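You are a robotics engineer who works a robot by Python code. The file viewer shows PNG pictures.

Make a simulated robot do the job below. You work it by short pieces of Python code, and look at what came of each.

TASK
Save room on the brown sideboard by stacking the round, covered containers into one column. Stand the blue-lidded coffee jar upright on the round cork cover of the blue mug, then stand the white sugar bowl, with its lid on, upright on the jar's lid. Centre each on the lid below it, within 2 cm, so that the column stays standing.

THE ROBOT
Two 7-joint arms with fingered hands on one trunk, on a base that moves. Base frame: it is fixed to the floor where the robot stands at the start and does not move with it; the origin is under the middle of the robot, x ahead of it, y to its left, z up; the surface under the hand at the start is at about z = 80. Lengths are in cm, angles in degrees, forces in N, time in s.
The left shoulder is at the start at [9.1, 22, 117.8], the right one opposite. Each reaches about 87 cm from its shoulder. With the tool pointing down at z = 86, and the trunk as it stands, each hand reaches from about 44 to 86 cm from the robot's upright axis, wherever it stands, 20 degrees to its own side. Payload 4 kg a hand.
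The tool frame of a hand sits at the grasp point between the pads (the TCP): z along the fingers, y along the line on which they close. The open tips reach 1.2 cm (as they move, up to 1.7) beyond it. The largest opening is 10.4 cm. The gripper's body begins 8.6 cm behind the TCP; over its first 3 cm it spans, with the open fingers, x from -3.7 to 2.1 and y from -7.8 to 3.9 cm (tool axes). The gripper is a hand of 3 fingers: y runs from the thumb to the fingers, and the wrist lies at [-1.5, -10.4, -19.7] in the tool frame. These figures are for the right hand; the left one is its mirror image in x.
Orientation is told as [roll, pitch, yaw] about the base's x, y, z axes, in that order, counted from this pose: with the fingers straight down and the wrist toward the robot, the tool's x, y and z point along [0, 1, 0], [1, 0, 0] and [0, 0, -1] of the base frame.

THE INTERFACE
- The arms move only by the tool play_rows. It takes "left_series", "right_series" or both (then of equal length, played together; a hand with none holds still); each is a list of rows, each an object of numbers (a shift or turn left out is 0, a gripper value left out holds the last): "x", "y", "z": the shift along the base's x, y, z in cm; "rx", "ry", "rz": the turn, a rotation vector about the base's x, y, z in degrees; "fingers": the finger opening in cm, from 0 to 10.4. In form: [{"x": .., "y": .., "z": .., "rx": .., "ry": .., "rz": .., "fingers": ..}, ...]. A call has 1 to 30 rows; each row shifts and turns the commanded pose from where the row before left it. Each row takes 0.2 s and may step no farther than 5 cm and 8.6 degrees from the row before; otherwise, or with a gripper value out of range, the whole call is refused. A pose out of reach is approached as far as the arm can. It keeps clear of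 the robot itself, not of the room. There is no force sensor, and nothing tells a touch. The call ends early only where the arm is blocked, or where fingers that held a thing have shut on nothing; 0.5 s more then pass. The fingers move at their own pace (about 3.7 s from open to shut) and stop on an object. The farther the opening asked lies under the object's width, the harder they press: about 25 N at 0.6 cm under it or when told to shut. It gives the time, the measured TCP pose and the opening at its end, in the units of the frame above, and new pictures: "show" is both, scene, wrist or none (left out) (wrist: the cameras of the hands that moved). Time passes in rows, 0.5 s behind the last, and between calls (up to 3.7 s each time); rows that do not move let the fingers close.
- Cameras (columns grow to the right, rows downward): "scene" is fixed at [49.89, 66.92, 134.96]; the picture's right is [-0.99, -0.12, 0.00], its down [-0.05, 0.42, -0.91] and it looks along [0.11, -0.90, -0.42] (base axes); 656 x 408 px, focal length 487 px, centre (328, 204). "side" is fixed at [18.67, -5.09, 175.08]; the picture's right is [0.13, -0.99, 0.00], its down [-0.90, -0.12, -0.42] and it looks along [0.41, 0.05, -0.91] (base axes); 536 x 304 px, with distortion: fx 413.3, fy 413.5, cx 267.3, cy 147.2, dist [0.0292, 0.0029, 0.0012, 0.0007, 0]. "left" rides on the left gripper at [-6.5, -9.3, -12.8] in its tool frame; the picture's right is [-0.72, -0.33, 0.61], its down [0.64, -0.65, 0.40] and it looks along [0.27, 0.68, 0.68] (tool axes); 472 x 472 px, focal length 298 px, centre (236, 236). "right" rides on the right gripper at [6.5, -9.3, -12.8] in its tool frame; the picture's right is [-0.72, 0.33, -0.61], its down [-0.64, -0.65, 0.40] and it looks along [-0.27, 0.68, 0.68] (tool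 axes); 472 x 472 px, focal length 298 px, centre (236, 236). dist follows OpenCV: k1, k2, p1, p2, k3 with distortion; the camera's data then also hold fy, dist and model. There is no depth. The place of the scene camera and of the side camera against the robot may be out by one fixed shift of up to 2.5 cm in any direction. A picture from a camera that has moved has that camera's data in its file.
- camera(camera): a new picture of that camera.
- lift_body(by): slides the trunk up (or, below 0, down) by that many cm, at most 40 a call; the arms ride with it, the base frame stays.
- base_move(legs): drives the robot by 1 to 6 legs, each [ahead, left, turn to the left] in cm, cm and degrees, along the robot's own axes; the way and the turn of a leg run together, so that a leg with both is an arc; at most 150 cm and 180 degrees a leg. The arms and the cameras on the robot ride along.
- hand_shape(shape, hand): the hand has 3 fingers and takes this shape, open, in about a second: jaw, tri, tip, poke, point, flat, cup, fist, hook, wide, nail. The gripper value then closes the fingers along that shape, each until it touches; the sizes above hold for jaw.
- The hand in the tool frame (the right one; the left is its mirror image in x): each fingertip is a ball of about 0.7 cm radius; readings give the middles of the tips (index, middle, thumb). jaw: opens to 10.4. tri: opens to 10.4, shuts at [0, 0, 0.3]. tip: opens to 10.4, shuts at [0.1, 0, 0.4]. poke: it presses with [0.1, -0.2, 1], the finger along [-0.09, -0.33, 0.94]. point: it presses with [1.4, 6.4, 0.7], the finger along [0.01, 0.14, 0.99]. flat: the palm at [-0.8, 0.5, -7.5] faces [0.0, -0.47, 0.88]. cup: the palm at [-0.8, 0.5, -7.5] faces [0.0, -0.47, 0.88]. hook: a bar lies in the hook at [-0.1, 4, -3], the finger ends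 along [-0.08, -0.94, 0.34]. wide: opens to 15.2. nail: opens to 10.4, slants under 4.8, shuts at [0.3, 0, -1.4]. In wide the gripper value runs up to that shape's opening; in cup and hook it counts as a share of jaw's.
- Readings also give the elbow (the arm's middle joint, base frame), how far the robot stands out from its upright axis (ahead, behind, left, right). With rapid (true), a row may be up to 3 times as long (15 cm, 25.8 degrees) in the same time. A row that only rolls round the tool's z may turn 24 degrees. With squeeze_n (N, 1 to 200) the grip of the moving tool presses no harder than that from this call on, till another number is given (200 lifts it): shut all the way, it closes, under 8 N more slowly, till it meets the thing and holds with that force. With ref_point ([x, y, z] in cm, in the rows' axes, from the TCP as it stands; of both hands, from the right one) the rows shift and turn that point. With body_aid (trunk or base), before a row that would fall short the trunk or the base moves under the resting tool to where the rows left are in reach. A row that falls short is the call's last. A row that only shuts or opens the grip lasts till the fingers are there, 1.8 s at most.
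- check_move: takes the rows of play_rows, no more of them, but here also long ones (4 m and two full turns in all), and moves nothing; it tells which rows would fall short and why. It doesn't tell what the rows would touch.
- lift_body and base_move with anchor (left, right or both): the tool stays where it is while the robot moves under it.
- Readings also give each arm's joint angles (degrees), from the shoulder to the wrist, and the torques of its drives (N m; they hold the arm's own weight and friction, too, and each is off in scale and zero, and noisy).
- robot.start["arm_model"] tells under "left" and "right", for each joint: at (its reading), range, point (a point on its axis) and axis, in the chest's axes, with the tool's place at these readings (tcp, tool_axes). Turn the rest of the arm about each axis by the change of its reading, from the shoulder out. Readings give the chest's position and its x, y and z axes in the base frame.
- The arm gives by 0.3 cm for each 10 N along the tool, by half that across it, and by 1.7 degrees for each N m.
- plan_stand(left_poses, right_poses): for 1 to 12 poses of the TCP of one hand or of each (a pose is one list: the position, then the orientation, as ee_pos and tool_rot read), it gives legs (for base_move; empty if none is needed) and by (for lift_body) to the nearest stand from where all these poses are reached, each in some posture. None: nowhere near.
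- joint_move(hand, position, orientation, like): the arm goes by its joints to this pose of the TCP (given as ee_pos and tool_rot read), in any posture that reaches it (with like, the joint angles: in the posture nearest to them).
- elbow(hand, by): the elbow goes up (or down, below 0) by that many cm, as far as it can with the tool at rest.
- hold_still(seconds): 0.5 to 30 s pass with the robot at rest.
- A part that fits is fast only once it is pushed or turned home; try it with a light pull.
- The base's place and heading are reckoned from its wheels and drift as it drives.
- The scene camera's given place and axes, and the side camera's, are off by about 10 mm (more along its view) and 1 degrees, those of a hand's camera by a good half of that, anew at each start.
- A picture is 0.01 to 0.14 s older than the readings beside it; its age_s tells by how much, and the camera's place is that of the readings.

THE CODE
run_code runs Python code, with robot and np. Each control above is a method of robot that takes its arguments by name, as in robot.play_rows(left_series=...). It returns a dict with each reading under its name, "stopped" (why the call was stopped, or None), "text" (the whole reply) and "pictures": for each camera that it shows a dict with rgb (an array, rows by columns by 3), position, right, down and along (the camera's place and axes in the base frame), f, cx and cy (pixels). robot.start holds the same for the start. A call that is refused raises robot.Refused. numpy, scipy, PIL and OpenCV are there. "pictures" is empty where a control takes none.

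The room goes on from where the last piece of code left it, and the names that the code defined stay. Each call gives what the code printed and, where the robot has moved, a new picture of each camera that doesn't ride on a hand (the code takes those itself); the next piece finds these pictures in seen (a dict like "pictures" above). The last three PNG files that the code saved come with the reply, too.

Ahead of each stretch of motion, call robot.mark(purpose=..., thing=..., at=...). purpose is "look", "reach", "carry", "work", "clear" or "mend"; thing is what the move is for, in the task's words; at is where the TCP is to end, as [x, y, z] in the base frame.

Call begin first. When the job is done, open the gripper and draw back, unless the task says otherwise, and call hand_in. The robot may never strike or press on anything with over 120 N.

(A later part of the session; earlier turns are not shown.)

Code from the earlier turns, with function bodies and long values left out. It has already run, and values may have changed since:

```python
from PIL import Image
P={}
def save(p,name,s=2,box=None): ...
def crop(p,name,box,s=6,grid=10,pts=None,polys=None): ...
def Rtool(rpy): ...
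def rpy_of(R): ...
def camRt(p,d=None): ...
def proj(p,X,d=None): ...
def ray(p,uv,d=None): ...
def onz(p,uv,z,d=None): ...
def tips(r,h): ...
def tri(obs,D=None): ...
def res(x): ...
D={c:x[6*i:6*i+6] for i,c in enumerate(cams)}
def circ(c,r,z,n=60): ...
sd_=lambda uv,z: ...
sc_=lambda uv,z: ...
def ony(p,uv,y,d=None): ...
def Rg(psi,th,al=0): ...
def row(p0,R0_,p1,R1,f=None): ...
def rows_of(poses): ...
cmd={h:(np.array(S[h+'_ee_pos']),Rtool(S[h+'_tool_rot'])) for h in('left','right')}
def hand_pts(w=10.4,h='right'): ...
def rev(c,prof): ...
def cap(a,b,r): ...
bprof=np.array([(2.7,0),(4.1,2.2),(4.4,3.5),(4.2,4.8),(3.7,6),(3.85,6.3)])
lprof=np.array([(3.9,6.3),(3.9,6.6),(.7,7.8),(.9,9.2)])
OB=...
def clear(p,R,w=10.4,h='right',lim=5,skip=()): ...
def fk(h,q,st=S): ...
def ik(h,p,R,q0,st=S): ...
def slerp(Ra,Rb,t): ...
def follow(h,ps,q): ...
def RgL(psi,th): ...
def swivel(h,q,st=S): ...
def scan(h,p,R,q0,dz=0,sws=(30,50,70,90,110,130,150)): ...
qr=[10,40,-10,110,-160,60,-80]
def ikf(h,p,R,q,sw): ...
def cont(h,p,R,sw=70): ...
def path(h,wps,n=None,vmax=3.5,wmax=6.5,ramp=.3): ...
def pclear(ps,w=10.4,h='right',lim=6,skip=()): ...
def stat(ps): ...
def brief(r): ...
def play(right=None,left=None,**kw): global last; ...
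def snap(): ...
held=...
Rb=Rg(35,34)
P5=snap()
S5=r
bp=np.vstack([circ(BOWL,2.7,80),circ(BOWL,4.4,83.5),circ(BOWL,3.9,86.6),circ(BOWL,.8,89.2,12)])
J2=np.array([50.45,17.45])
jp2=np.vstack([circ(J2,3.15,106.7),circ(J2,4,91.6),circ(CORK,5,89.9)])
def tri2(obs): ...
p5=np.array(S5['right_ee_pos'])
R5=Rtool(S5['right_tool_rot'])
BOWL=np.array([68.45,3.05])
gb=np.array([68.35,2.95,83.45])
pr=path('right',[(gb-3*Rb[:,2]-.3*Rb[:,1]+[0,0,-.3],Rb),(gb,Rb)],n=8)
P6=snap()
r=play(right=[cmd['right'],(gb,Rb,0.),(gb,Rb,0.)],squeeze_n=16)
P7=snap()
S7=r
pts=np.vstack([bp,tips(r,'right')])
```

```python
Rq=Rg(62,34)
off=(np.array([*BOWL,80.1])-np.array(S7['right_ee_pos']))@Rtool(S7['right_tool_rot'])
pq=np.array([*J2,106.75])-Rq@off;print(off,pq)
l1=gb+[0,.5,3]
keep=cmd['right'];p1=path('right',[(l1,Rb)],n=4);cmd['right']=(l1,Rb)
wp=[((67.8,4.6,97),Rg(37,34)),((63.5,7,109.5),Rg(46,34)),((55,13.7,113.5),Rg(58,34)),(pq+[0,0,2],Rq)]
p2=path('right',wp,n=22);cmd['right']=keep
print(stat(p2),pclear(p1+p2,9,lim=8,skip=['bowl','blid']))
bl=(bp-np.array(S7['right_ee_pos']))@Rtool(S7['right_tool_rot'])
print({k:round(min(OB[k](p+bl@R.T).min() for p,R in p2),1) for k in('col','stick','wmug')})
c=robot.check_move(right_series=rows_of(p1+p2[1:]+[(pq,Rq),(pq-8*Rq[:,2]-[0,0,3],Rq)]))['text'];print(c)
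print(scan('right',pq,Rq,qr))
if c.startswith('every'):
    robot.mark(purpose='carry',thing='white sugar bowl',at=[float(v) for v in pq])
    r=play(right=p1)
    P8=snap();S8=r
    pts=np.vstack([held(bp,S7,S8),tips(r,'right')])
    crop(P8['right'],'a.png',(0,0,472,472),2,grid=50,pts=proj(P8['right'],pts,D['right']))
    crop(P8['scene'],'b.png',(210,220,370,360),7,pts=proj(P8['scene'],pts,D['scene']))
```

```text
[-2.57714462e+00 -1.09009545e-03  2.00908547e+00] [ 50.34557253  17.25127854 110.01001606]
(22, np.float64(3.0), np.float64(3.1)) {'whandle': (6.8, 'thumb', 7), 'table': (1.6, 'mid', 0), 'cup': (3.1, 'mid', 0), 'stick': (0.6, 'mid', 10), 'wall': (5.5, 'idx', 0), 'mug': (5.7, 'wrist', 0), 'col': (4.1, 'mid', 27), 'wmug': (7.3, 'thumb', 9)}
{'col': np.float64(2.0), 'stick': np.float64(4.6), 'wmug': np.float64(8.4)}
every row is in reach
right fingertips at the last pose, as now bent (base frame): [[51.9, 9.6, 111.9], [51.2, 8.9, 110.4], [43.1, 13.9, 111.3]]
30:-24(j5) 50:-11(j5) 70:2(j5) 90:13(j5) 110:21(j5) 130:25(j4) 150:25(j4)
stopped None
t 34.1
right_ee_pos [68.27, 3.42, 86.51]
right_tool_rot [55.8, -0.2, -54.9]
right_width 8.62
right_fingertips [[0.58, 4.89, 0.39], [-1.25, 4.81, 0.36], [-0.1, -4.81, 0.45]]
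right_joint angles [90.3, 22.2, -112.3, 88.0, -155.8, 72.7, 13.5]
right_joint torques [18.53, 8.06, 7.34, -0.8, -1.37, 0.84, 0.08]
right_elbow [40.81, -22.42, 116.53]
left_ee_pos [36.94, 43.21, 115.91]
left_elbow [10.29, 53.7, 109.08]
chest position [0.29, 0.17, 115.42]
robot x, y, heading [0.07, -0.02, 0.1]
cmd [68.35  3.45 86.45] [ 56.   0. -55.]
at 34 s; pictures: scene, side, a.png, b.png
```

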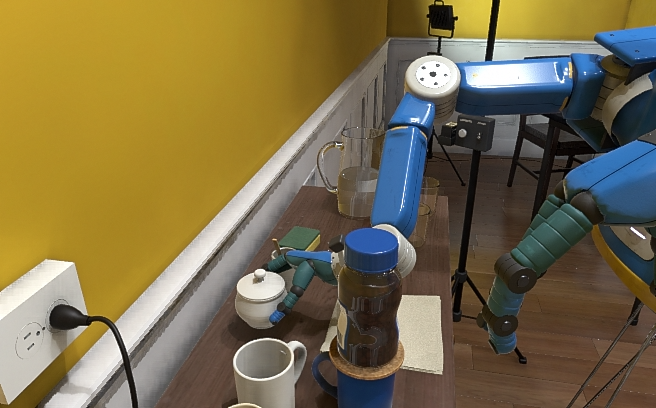

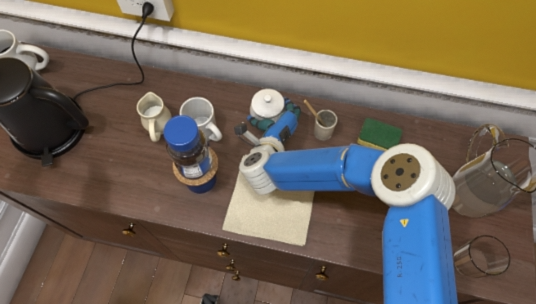

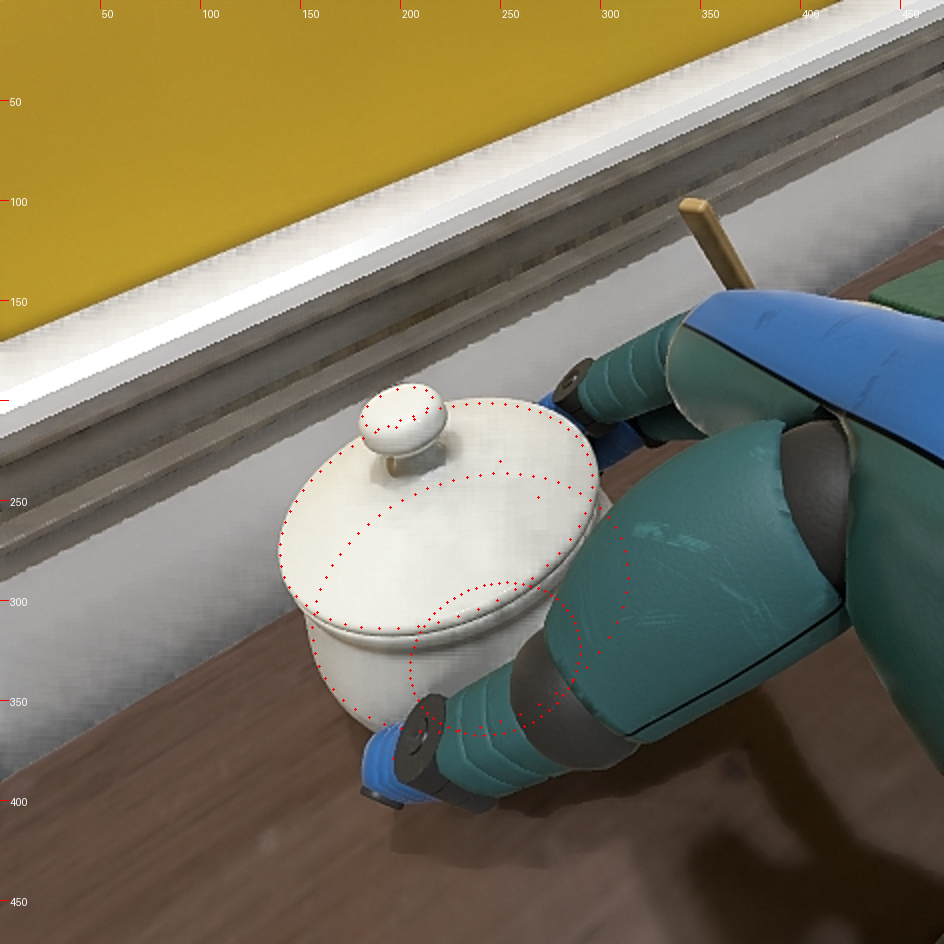

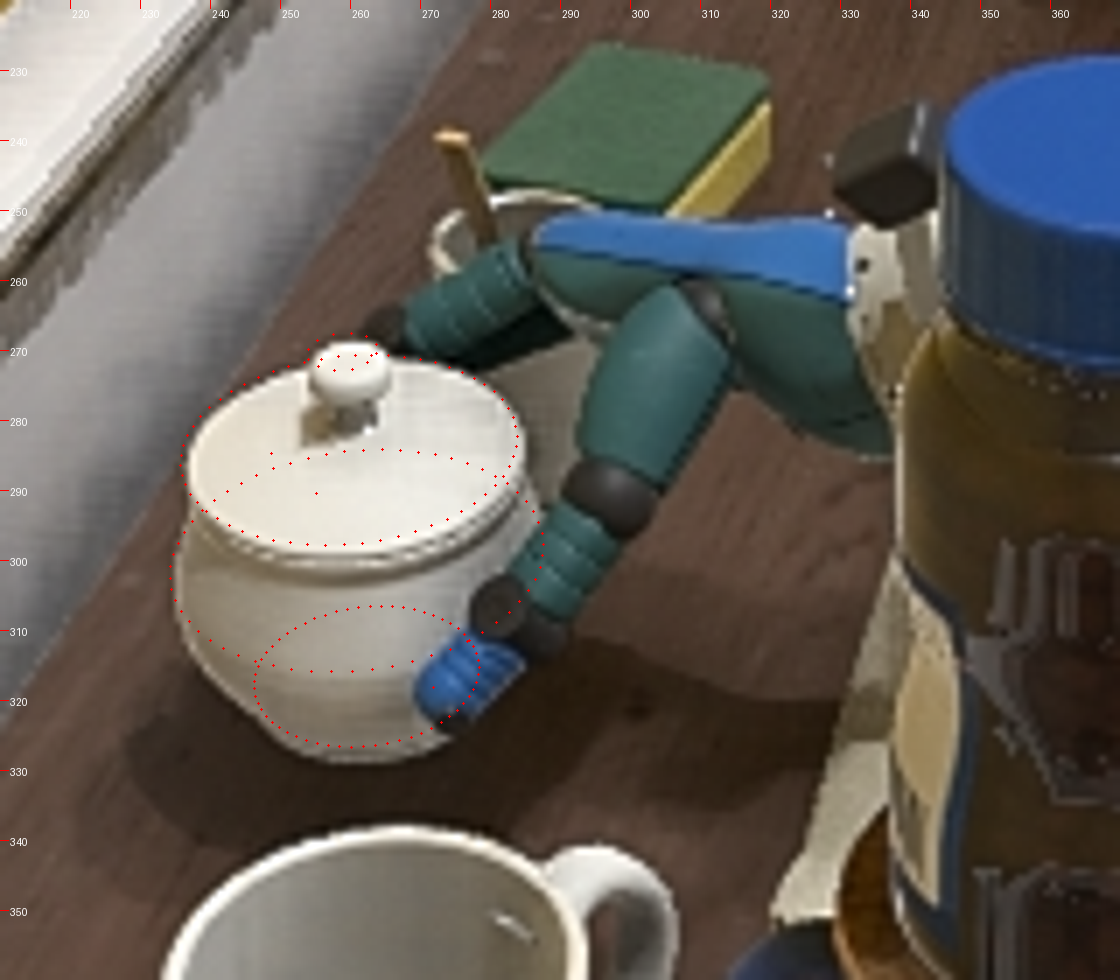

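```python
for a,b in[((69,5.4,92),(67.5,6.3,101)),((68.3,5.6,92),(66.5,6.6,101)),((69.6,5.6,92),(67.8,6.6,101))]:
    wp=[(a,Rg(35,34)),(b,Rg(41,34)),((62,8.6,110.5),Rg(49,34)),((55,13.7,113.6),Rg(58,34)),(pq+[0,0,2.3],Rq)]
    p2=path('right',wp,n=22)
    print(stat(p2),pclear(p2[:-5],9,lim=8,skip=['bowl','blid','table']),{k:round(min(OB[k](p+bl@R.T).min() for p,R in p2),1) for k in('col','stick','wmug','wall')})
    print(robot.check_move(right_series=rows_of(p2+[(pq,Rq),(pq-8*Rq[:,2]-[0,0,3],Rq)]))['text'])
```

```text
(22, np.float64(2.92), np.float64(2.84)) {'stick': (1.9, 'mid', 5), 'wmug': (6.1, 'thumb', 5), 'whandle': (6.6, 'thumb', 3), 'cup': (3.7, 'mid', 0), 'wall': (5.1, 'idx', 4), 'mug': (6.4, 'wrist', 0), 'col': (3.5, 'wrist', 6)} {'col': np.float64(2.3), 'stick': np.float64(5.4), 'wmug': np.float64(7.5), 'wall': np.float64(4.9)}
every row is in reach
right fingertips at the last pose, as now bent (base frame): [[51.8, 9.7, 111.9], [51.2, 8.8, 110.4], [43.0, 13.9, 111.3]]
(22, np.float64(2.92), np.float64(2.8)) {'stick': (2.2, 'mid', 5), 'wmug': (5.8, 'thumb', 5), 'whandle': (6.2, 'thumb', 4), 'cup': (3.7, 'mid', 0), 'wall': (5.5, 'idx', 0), 'mug': (6.4, 'wrist', 0), 'col': (3.4, 'wrist', 6)} {'col': np.float64(2.3), 'stick': np.float64(5.5), 'wmug': np.float64(7.1), 'wall': np.float64(5.4)}
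every row is in reach
right fingertips at the last pose, as now bent (base frame): [[51.8, 9.7, 111.9], [51.2, 8.8, 110.4], [43.0, 13.9, 111.3]]
(22, np.float64(2.93), np.float64(2.86)) {'stick': (2.0, 'mid', 5), 'wmug': (6.1, 'thumb', 5), 'whandle': (6.7, 'thumb', 3), 'cup': (3.7, 'mid', 0), 'wall': (4.5, 'idx', 5), 'mug': (6.4, 'wrist', 0), 'col': (3.2, 'wrist', 6)} {'col': np.float64(2.3), 'stick': np.float64(5.5), 'wmug': np.float64(7.5), 'wall': np.float64(4.4)}
every row is in reach
right fingertips at the last pose, as now bent (base frame): [[51.8, 9.7, 111.9], [51.2, 8.8, 110.4], [43.0, 13.9, 111.3]]
at 34 s; pictures: scene, side
```

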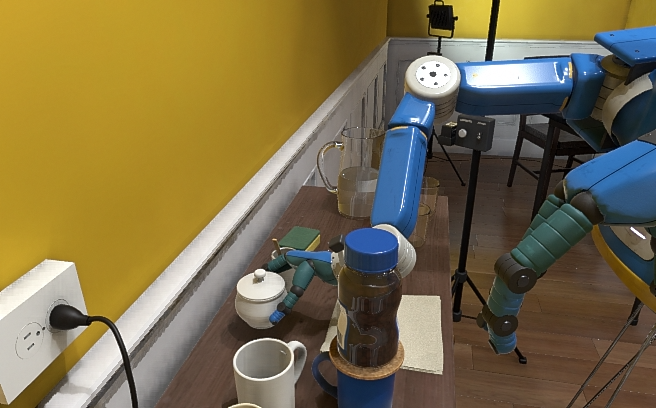

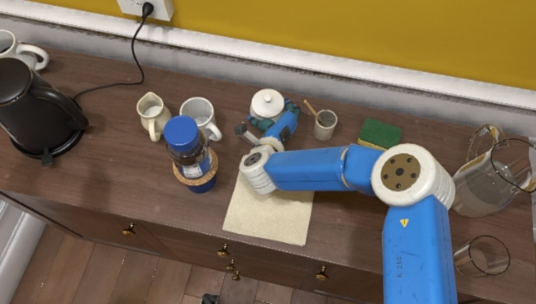

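```python
wp=[((68.3,5.5,92),Rg(35,34)),((66.5,6.4,101),Rg(42,34)),((62,8.6,110.5),Rg(50,34)),((55,13.7,113.8),Rg(58,34)),(pq+[0,0,2.3],Rq)]
p2=path('right',wp,n=23)
r=play(right=p2)
P9=snap();S9=r
pts=np.vstack([held(bp,S7,S9),tips(r,'right'),jp2])
crop(P9['right'],'a.png',(0,0,472,472),2,grid=50,pts=proj(P9['right'],pts,D['right']))
crop(P9['scene'],'b.png',(295,130,455,290),7,pts=proj(P9['scene'],pts,D['scene']))
crop(P9['side'],'c.png',(120,60,270,210),7,pts=proj(P9['side'],pts,D['side']))
```

```text
stopped None
t 38.9
right_ee_pos [50.42, 17.2, 112.39]
right_tool_rot [55.9, -0.1, -28.1]
right_width 8.66
right_fingertips [[0.55, 4.89, 0.35], [-1.25, 4.81, 0.36], [-0.1, -4.81, 0.45]]
right_joint angles [119.5, 32.8, -92.3, 119.7, -134.3, 73.2, -1.6]
right_joint torques [14.57, 8.82, 8.21, -2.83, -1.56, 0.61, 0.15]
right_elbow [36.52, -22.68, 135.02]
left_ee_pos [36.92, 43.21, 115.9]
left_elbow [10.29, 53.7, 109.08]
chest position [0.24, 0.19, 115.42]
robot x, y, heading [0.07, -0.02, 0.1]
cmd [ 50.35  17.25 112.31] [ 56.   0. -28.]
at 39 s; pictures: scene, side, a.png, b.png, c.png
```

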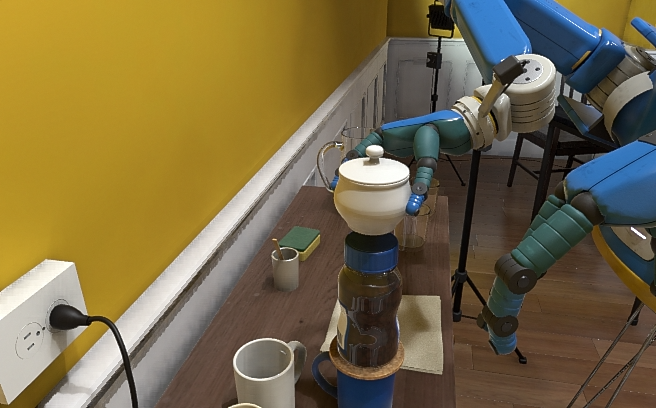

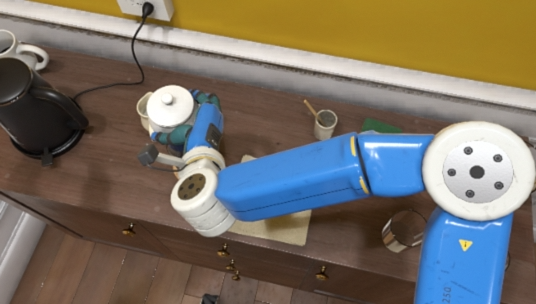

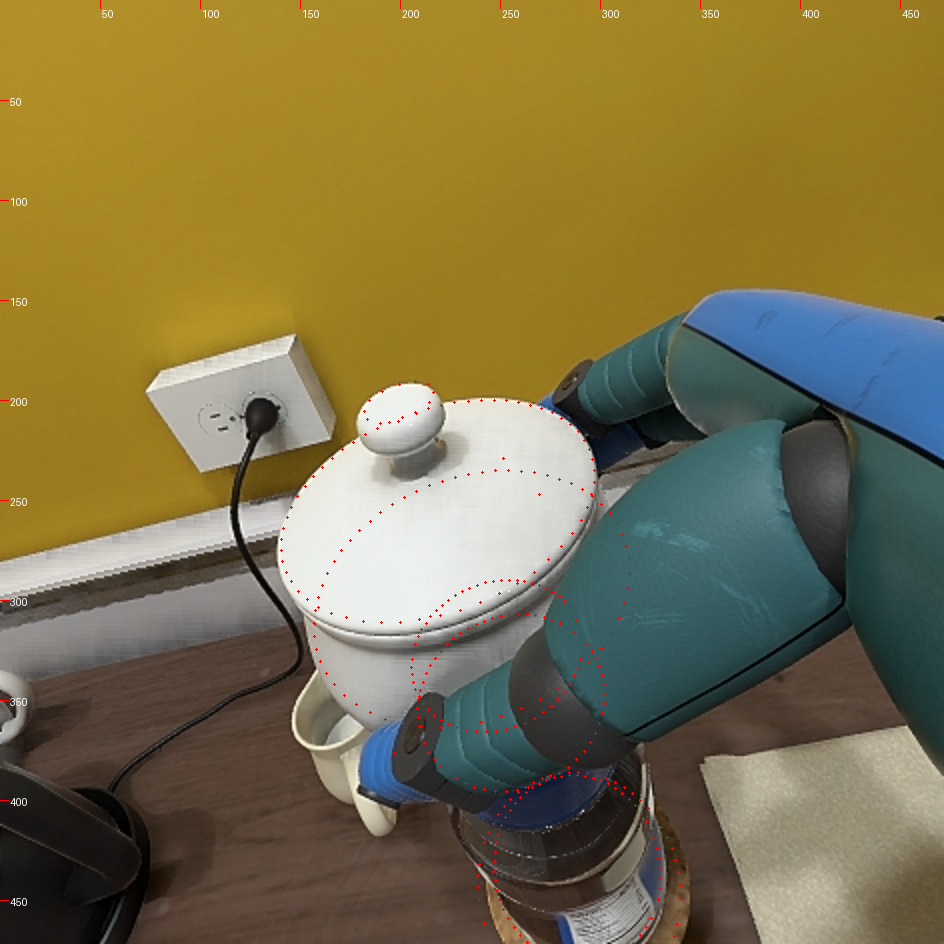

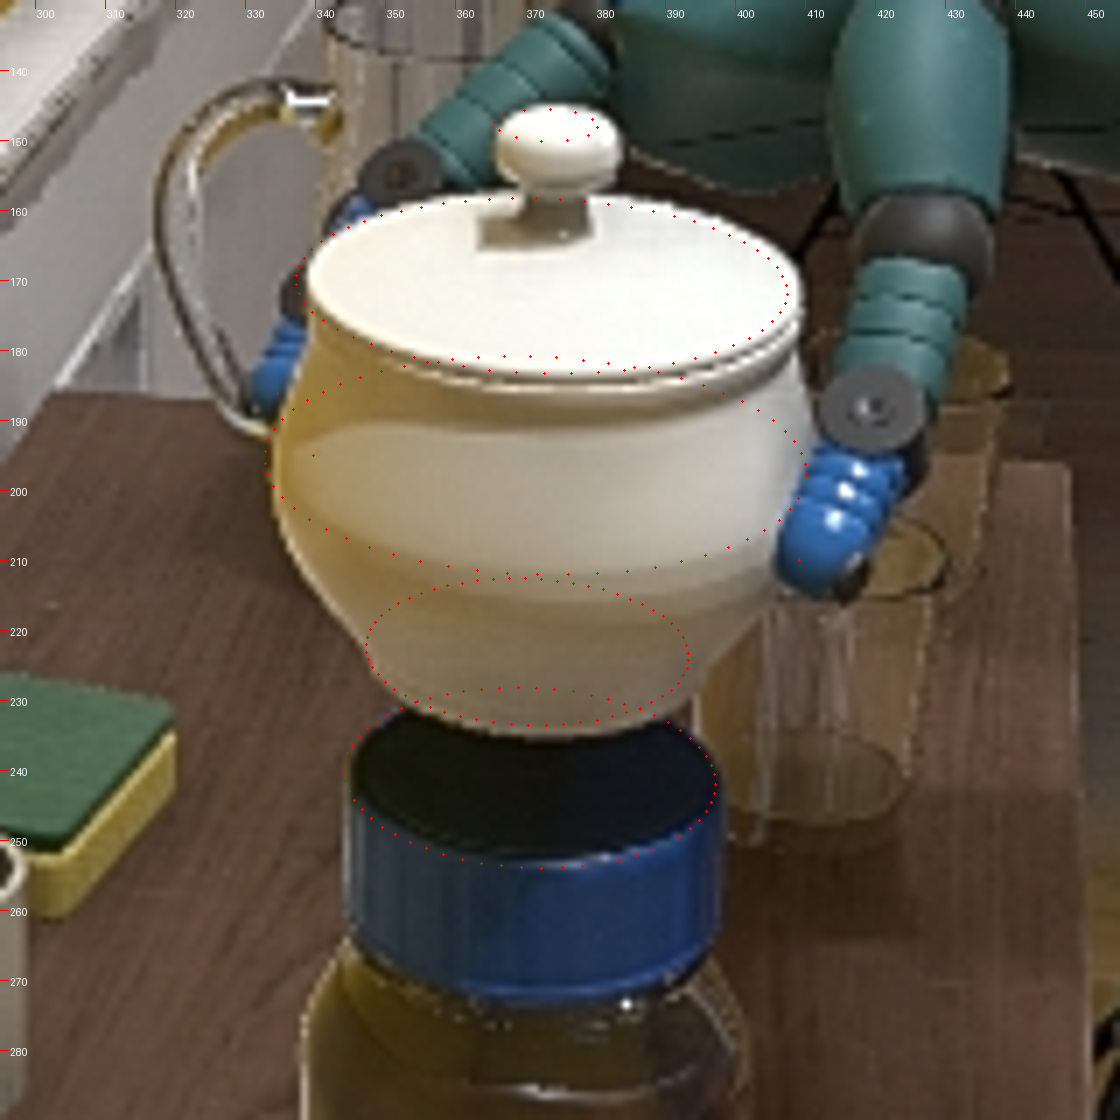

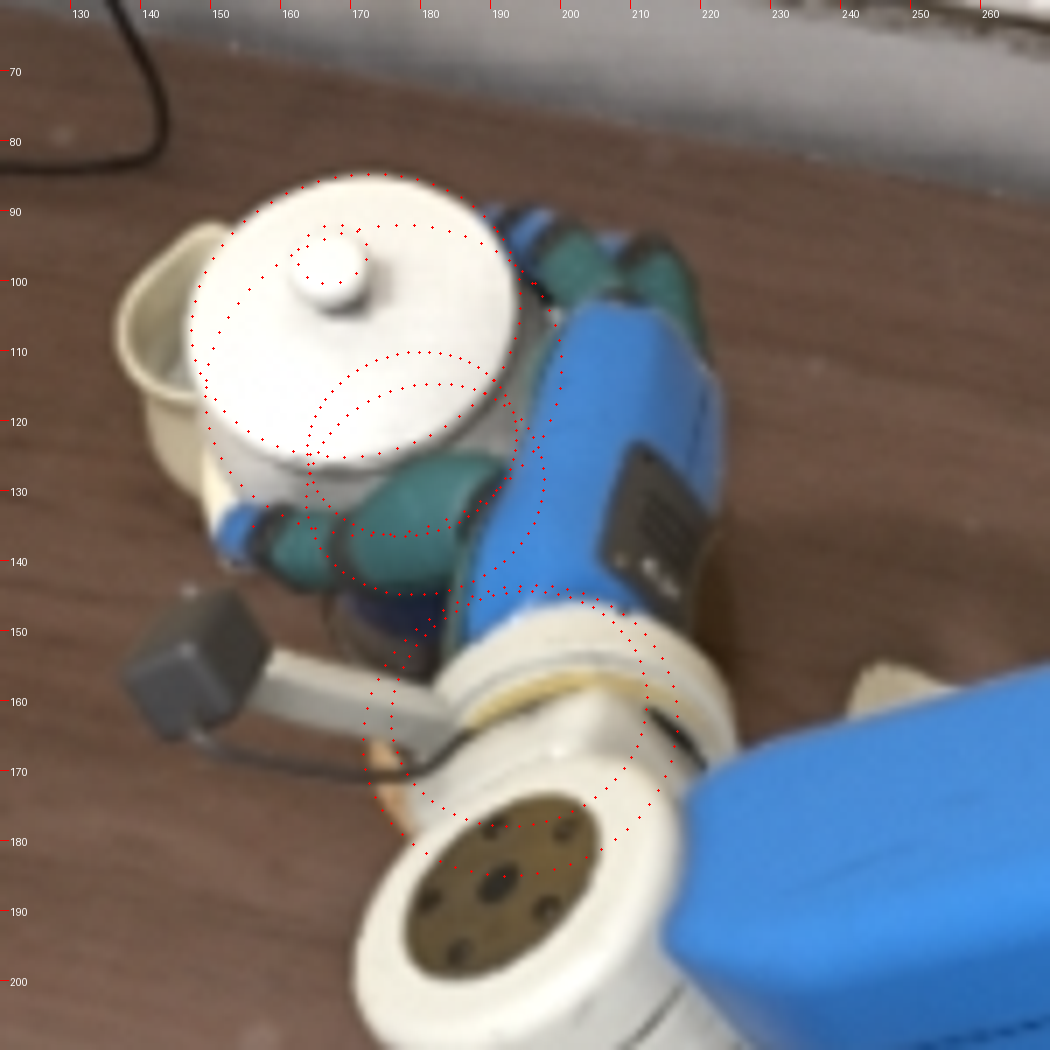

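```python
pq=np.array([50.43,17.17,109.95])
r=play(right=path('right',[(pq,Rq)],n=7))
P10=snap();S10=r
pts=np.vstack([held(bp,S7,S10),tips(r,'right'),jp2])
crop(P10['right'],'a.png',(0,0,472,472),2,grid=50,pts=proj(P10['right'],pts,D['right']))
crop(P10['scene'],'b.png',(295,140,455,400),5,pts=proj(P10['scene'],pts,D['scene']))
```

```text
stopped None
t 40.6
right_ee_pos [50.35, 17.14, 110.08]
right_tool_rot [56.0, -0.1, -28.2]
right_width 8.6
right_fingertips [[0.59, 4.81, 0.39], [-1.18, 4.83, 0.39], [0.02, -4.87, 0.39]]
right_joint angles [118.0, 31.3, -94.5, 120.2, -137.6, 73.6, 1.1]
right_joint torques [12.58, 8.34, 6.21, -1.08, -0.81, 0.3, -0.06]
right_elbow [36.81, -22.01, 134.13]
left_ee_pos [36.86, 43.18, 115.95]
left_elbow [10.29, 53.7, 109.08]
chest position [0.29, 0.27, 115.41]
robot x, y, heading [0.07, -0.02, 0.1]
cmd [ 50.43  17.17 109.95] [ 56.   0. -28.]
at 41 s; pictures: scene, side, a.png, b.png
```

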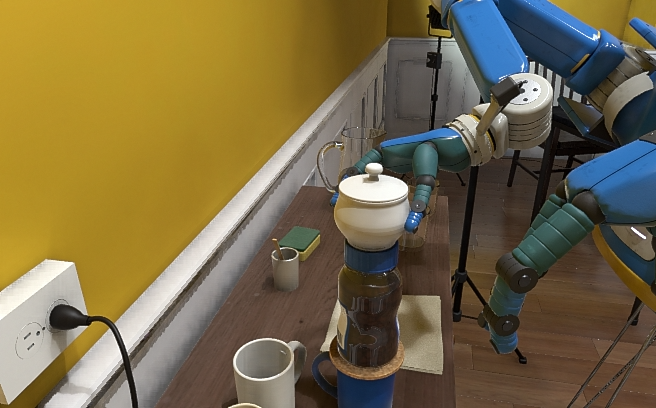

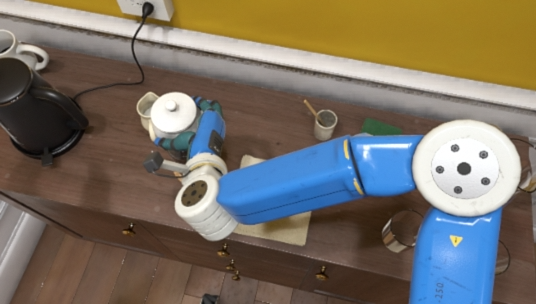

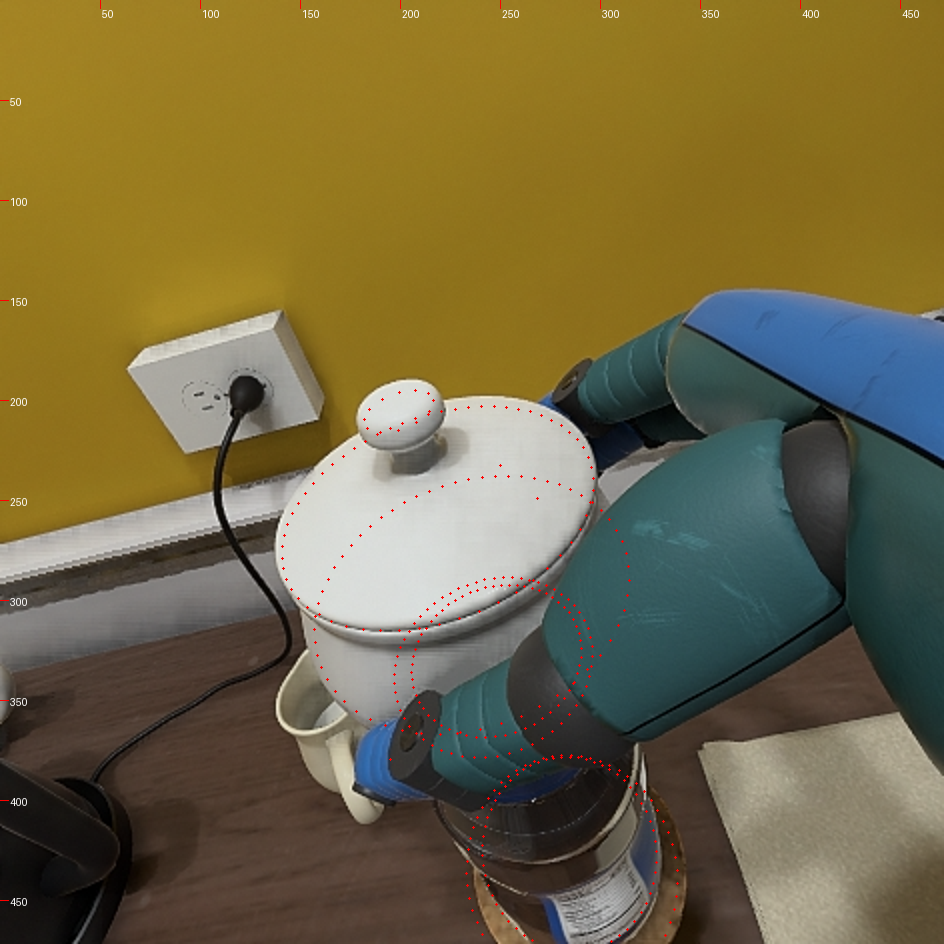

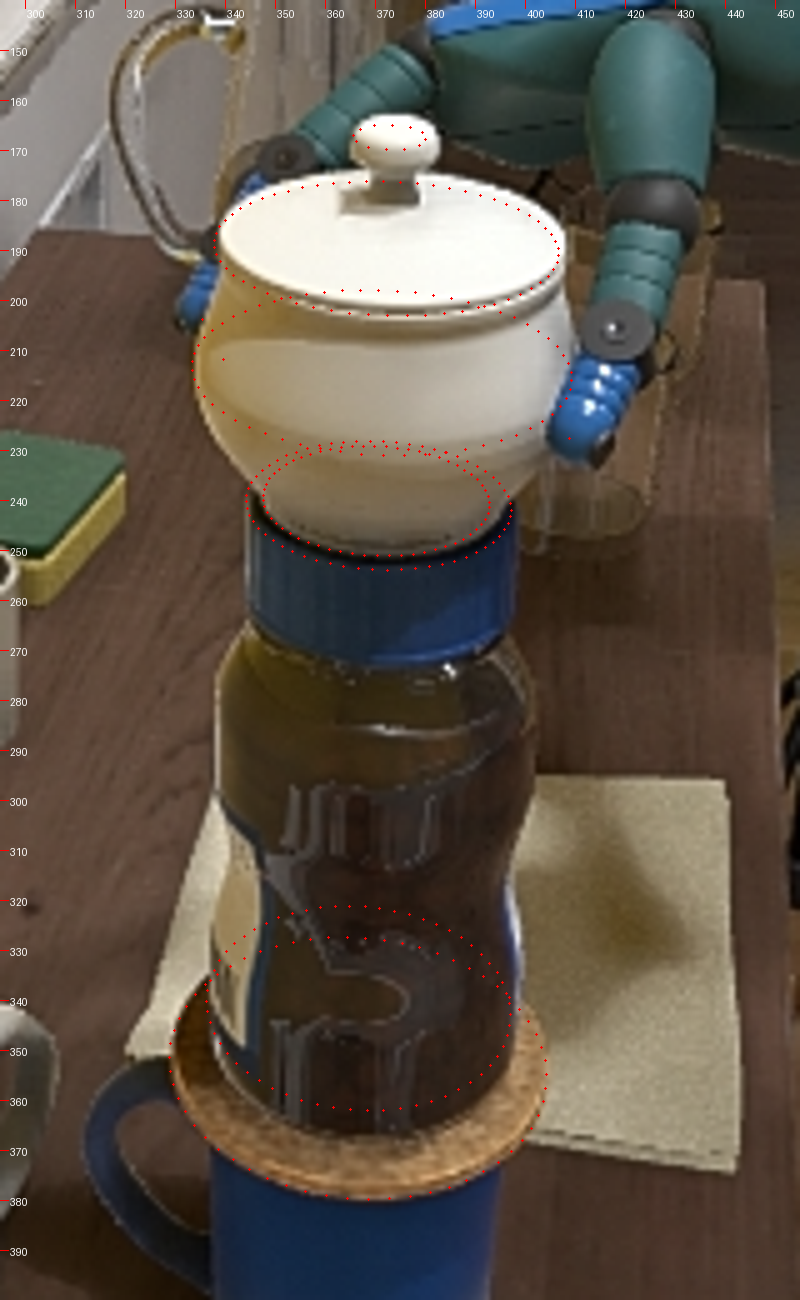

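```python
u=np.array([np.cos(np.radians(62)),np.sin(np.radians(62)),0])
end=np.array([47,-1,113.])
pr=path('right',[(pq-7*u+[0,0,1.2],Rq),(end,Rq)],n=11)
pr[1:1]=[(pq,Rq,10.4),(pq,Rq,10.4)]
OB['bowl']=rev(np.array([50.4,17.35]),bprof*[1.02,1]+[0,106.8]);OB['blid']=rev(np.array([50.4,17.35]),lprof*[1.02,1]+[0,106.8])
print([min(clear(*p[:2],lim=40)[k] for k in('bowl','blid','col')) for p in pr])
c=robot.check_move(right_series=rows_of(pr))['text'];print(c)
if c.startswith('every'):
    robot.mark(purpose='clear',thing='white sugar bowl',at=[float(v) for v in end])
    r=play(right=pr)
    P11=snap()
    crop(P11['right'],'a.png',(0,0,472,472),2,grid=50)
    crop(P11['scene'],'b.png',(295,140,455,400),5)
    crop(P11['side'],'c.png',(120,60,270,210),7)
```

```text
[(0.2, 'thumb'), (0.2, 'thumb'), (0.2, 'thumb'), (0.4, 'idx'), (0.6, 'idx'), (1.1, 'idx'), (2.7, 'idx'), (4.5, 'thumb'), (5.9, 'thumb'), (7.7, 'thumb'), (9.7, 'thumb'), (11.3, 'thumb'), (12.3, 'thumb'), (12.7, 'thumb')]
right hand would fall short: row 11, 12 (row 11: joint 1, 3, 4, 5 at its end (1 is at the shoulder); short by 0.7 cm and 0.0 degrees; another posture of the arm reaches the last pose; with body_aid the robot looks for a place from which the rows are in reach)
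right fingertips at the last pose, as now bent (base frame): [[51.6, -2.7, 113.4], [51.0, -3.5, 112.0], [42.8, 1.5, 112.9]]
at 41 s; pictures: scene, side
```

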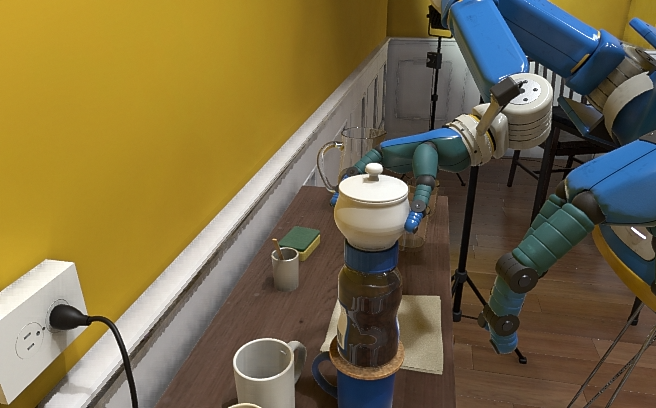

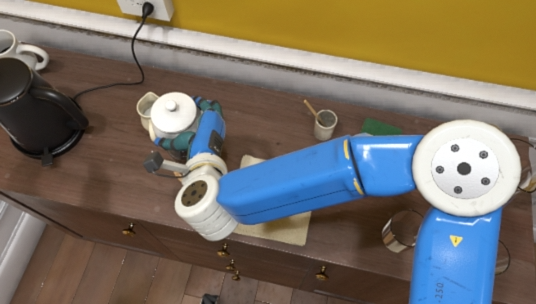

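```python
end=np.array([54,-2,113.])
pr=path('right',[(pq-6*u+[0,0,1.],Rq),((48.3,6.5,112),Rq),(end,Rq)],n=12)
pr[1:1]=[(pq,Rq,10.4),(pq,Rq,10.4)]
print([min(clear(*p[:2],lim=40)[k] for k in('bowl','blid','col')) for p in pr])
c=robot.check_move(right_series=rows_of(pr))['text'];print(c)
if c.startswith('every'):
    robot.mark(purpose='clear',thing='white sugar bowl',at=[float(v) for v in end])
    r=play(right=pr)
    P11=snap()
    crop(P11['right'],'a.png',(0,0,472,472),2,grid=50)
    crop(P11['scene'],'b.png',(295,140,455,400),5)
    crop(P11['side'],'c.png',(120,60,270,210),7)
```

```text
[(0.2, 'thumb'), (0.2, 'thumb'), (0.2, 'thumb'), (0.3, 'idx'), (0.5, 'idx'), (1.0, 'idx'), (2.8, 'idx'), (4.0, 'thumb'), (5.4, 'thumb'), (6.8, 'thumb'), (8.2, 'thumb'), (9.6, 'thumb'), (10.7, 'thumb'), (11.3, 'thumb'), (11.6, 'thumb')]
every row is in reach
right fingertips at the last pose, as now bent (base frame): [[58.6, -3.7, 113.4], [58.0, -4.5, 112.0], [49.8, 0.6, 112.9]]
stopped None
t 45.0
right_ee_pos [53.98, -1.95, 113.03]
right_tool_rot [55.9, -0.1, -28.1]
right_width 9.64
right_fingertips [[0.56, 5.83, 0.32], [-1.11, 5.91, 0.34], [0.04, -6.11, 0.22]]
right_joint angles [115.8, 70.0, -101.6, 136.4, -142.1, 55.5, -13.1]
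right_joint torques [11.72, 3.58, 6.84, -1.62, -0.88, 0.24, 0.0]
right_elbow [28.8, -41.81, 133.99]
left_ee_pos [36.9, 43.18, 115.93]
left_elbow [10.2, 53.77, 109.28]
chest position [0.15, 0.15, 115.45]
robot x, y, heading [0.07, -0.02, 0.1]
cmd [ 54.  -2. 113.] [ 56.   0. -28.]
at 46 s; pictures: scene, side, a.png, b.png, c.png
```

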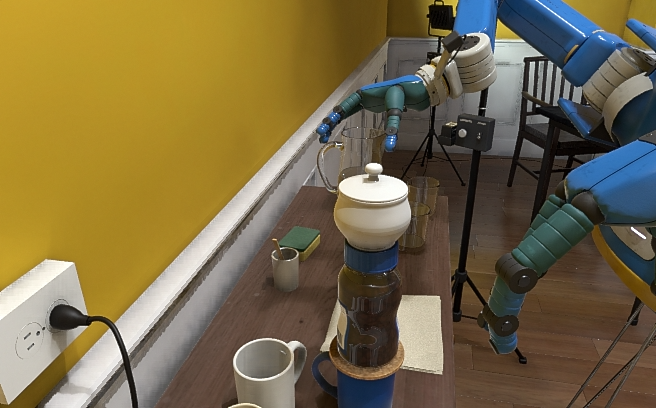

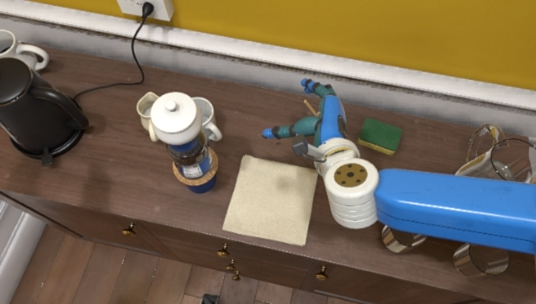

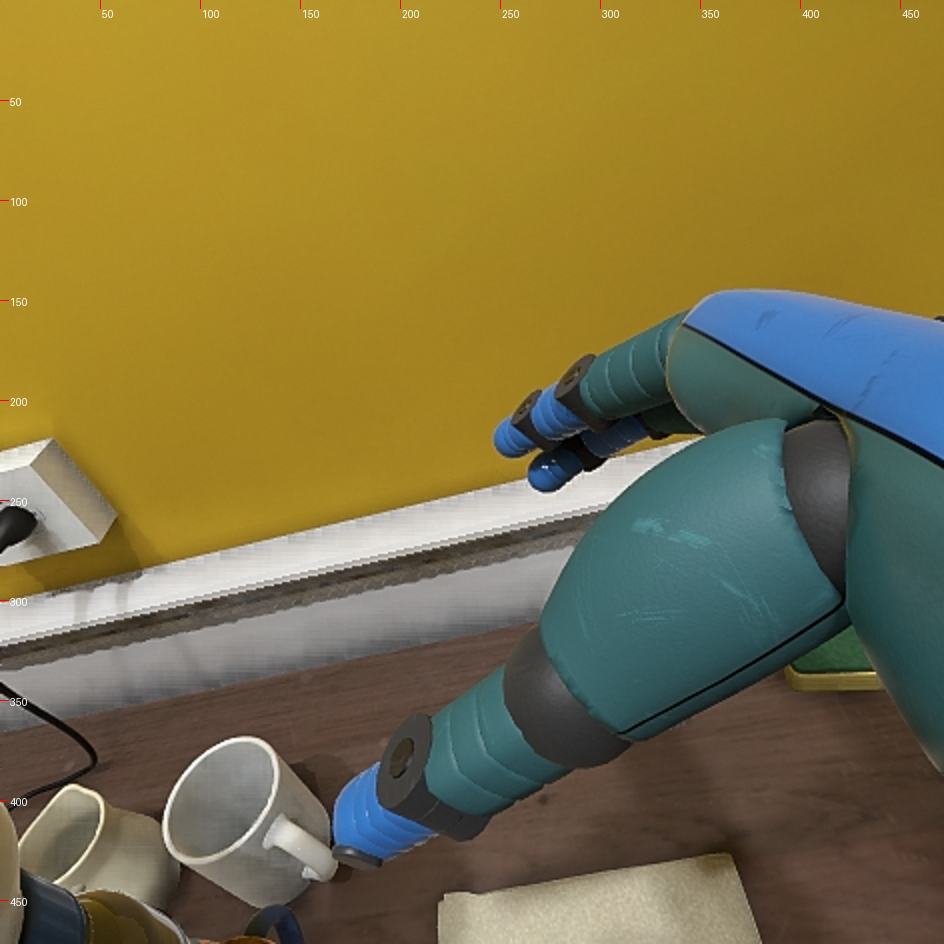

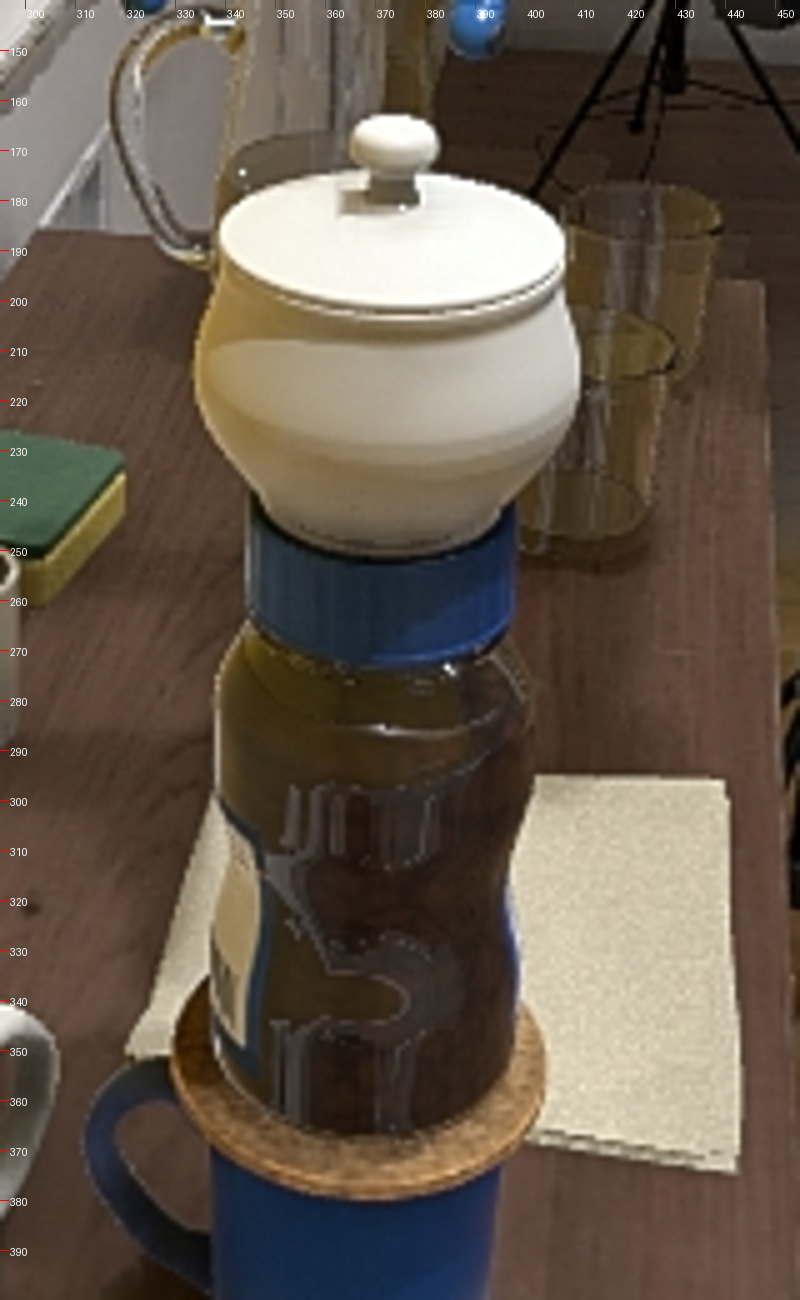

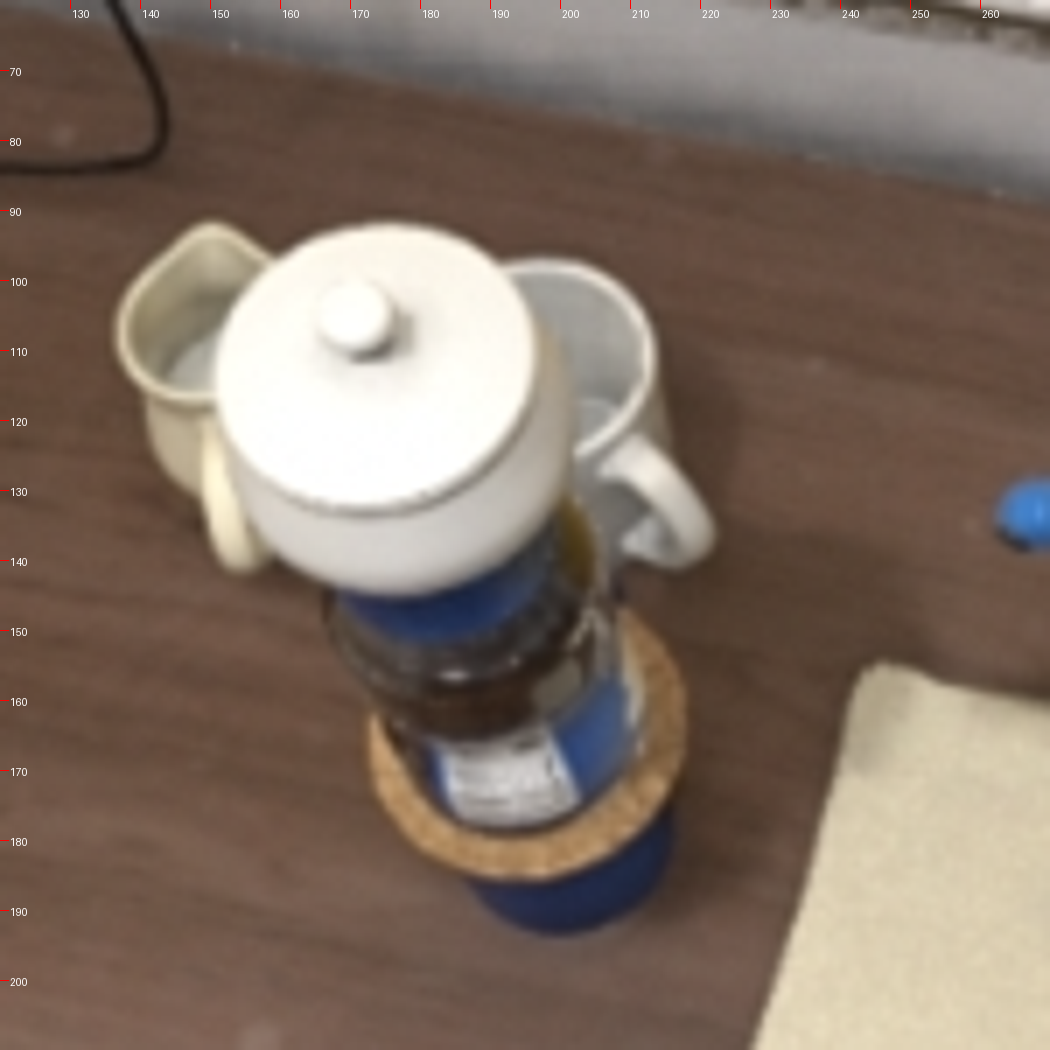

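```python
kn=tri2([(P11,'scene',(374,166)),(P11,'side',(170.5,104.3))]);sl=tri2([(P11,'scene',(373.3,187.3)),(P11,'side',(173.5,112.2))])
jl=tri2([(P5,'scene',(371.3,239.7)),(P5,'side',(181.2,130))]);ck=onz(P11['side'],(195.4,164),89.9,D['side'])
print('knob',kn.round(2),'bowl lid',sl.round(2),'jar lid',jl.round(2),'cork',ck.round(2))
print('jar-cork',np.linalg.norm((jl-ck)[:2]).round(2),'bowl-jar',np.linalg.norm((sl-jl)[:2]).round(2))
P12=snap()
for c,n in(('side','a.png'),('scene','b.png')):
    im=Image.fromarray(np.vstack([P[c]['rgb'],P12[c]['rgb']]).astype(np.uint8));im.resize((int(im.width*1.7),int(im.height*1.7)),Image.LANCZOS).save(n)
```

```text
knob [ 50.4   17.3  116.09] bowl lid [ 50.36  17.34 113.53] jar lid [ 50.37  17.35 106.76] cork [50.42 17.47 89.9 ]
jar-cork 0.13 bowl-jar 0.01
at 48 s; pictures: a.png, b.png
```

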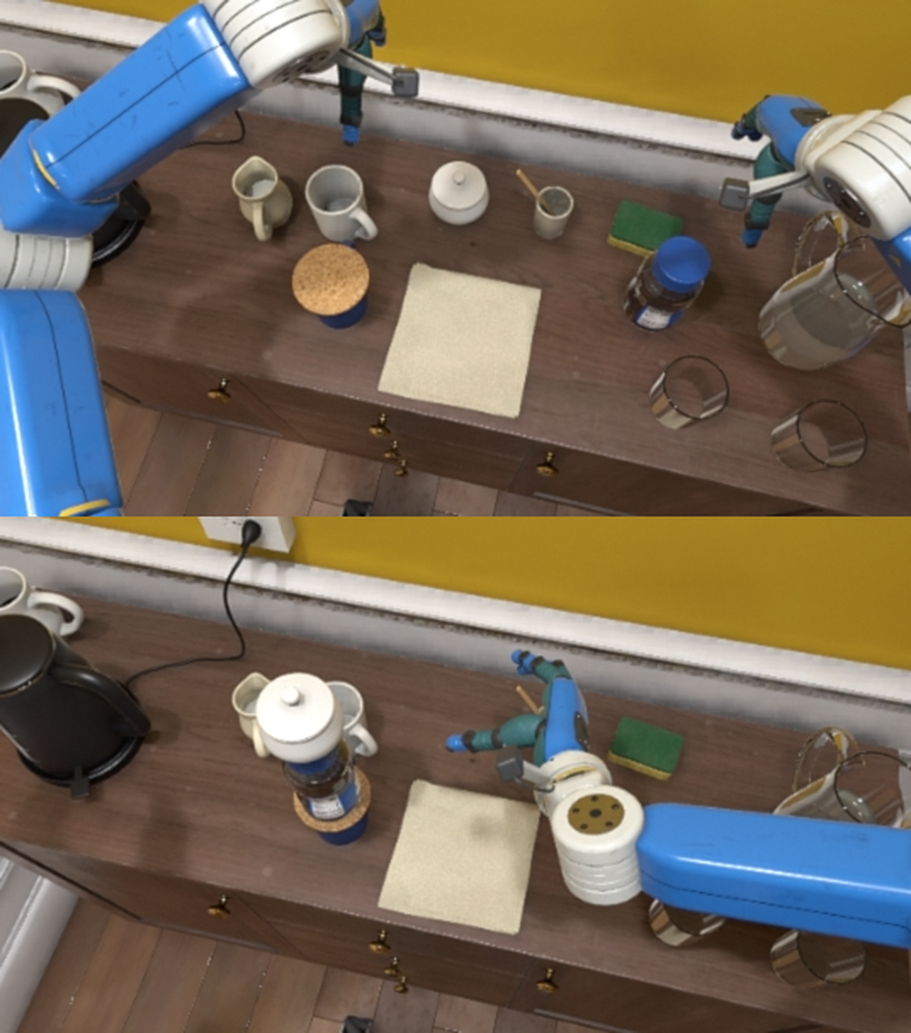

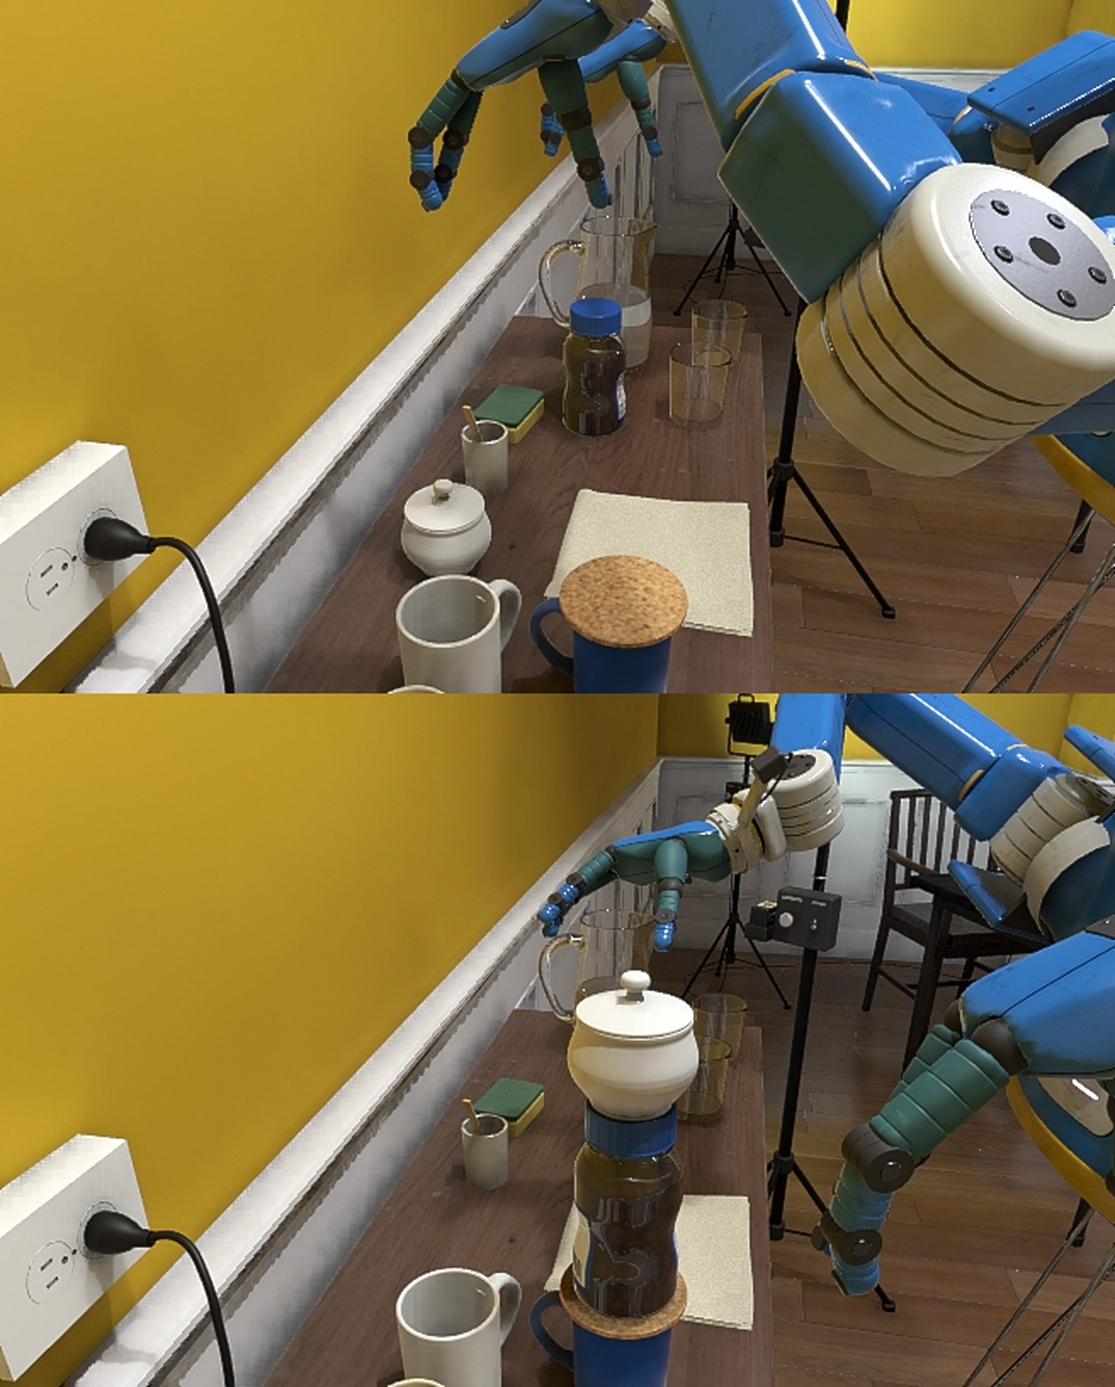

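Request:
hand_in()

```text
Handed in.
```

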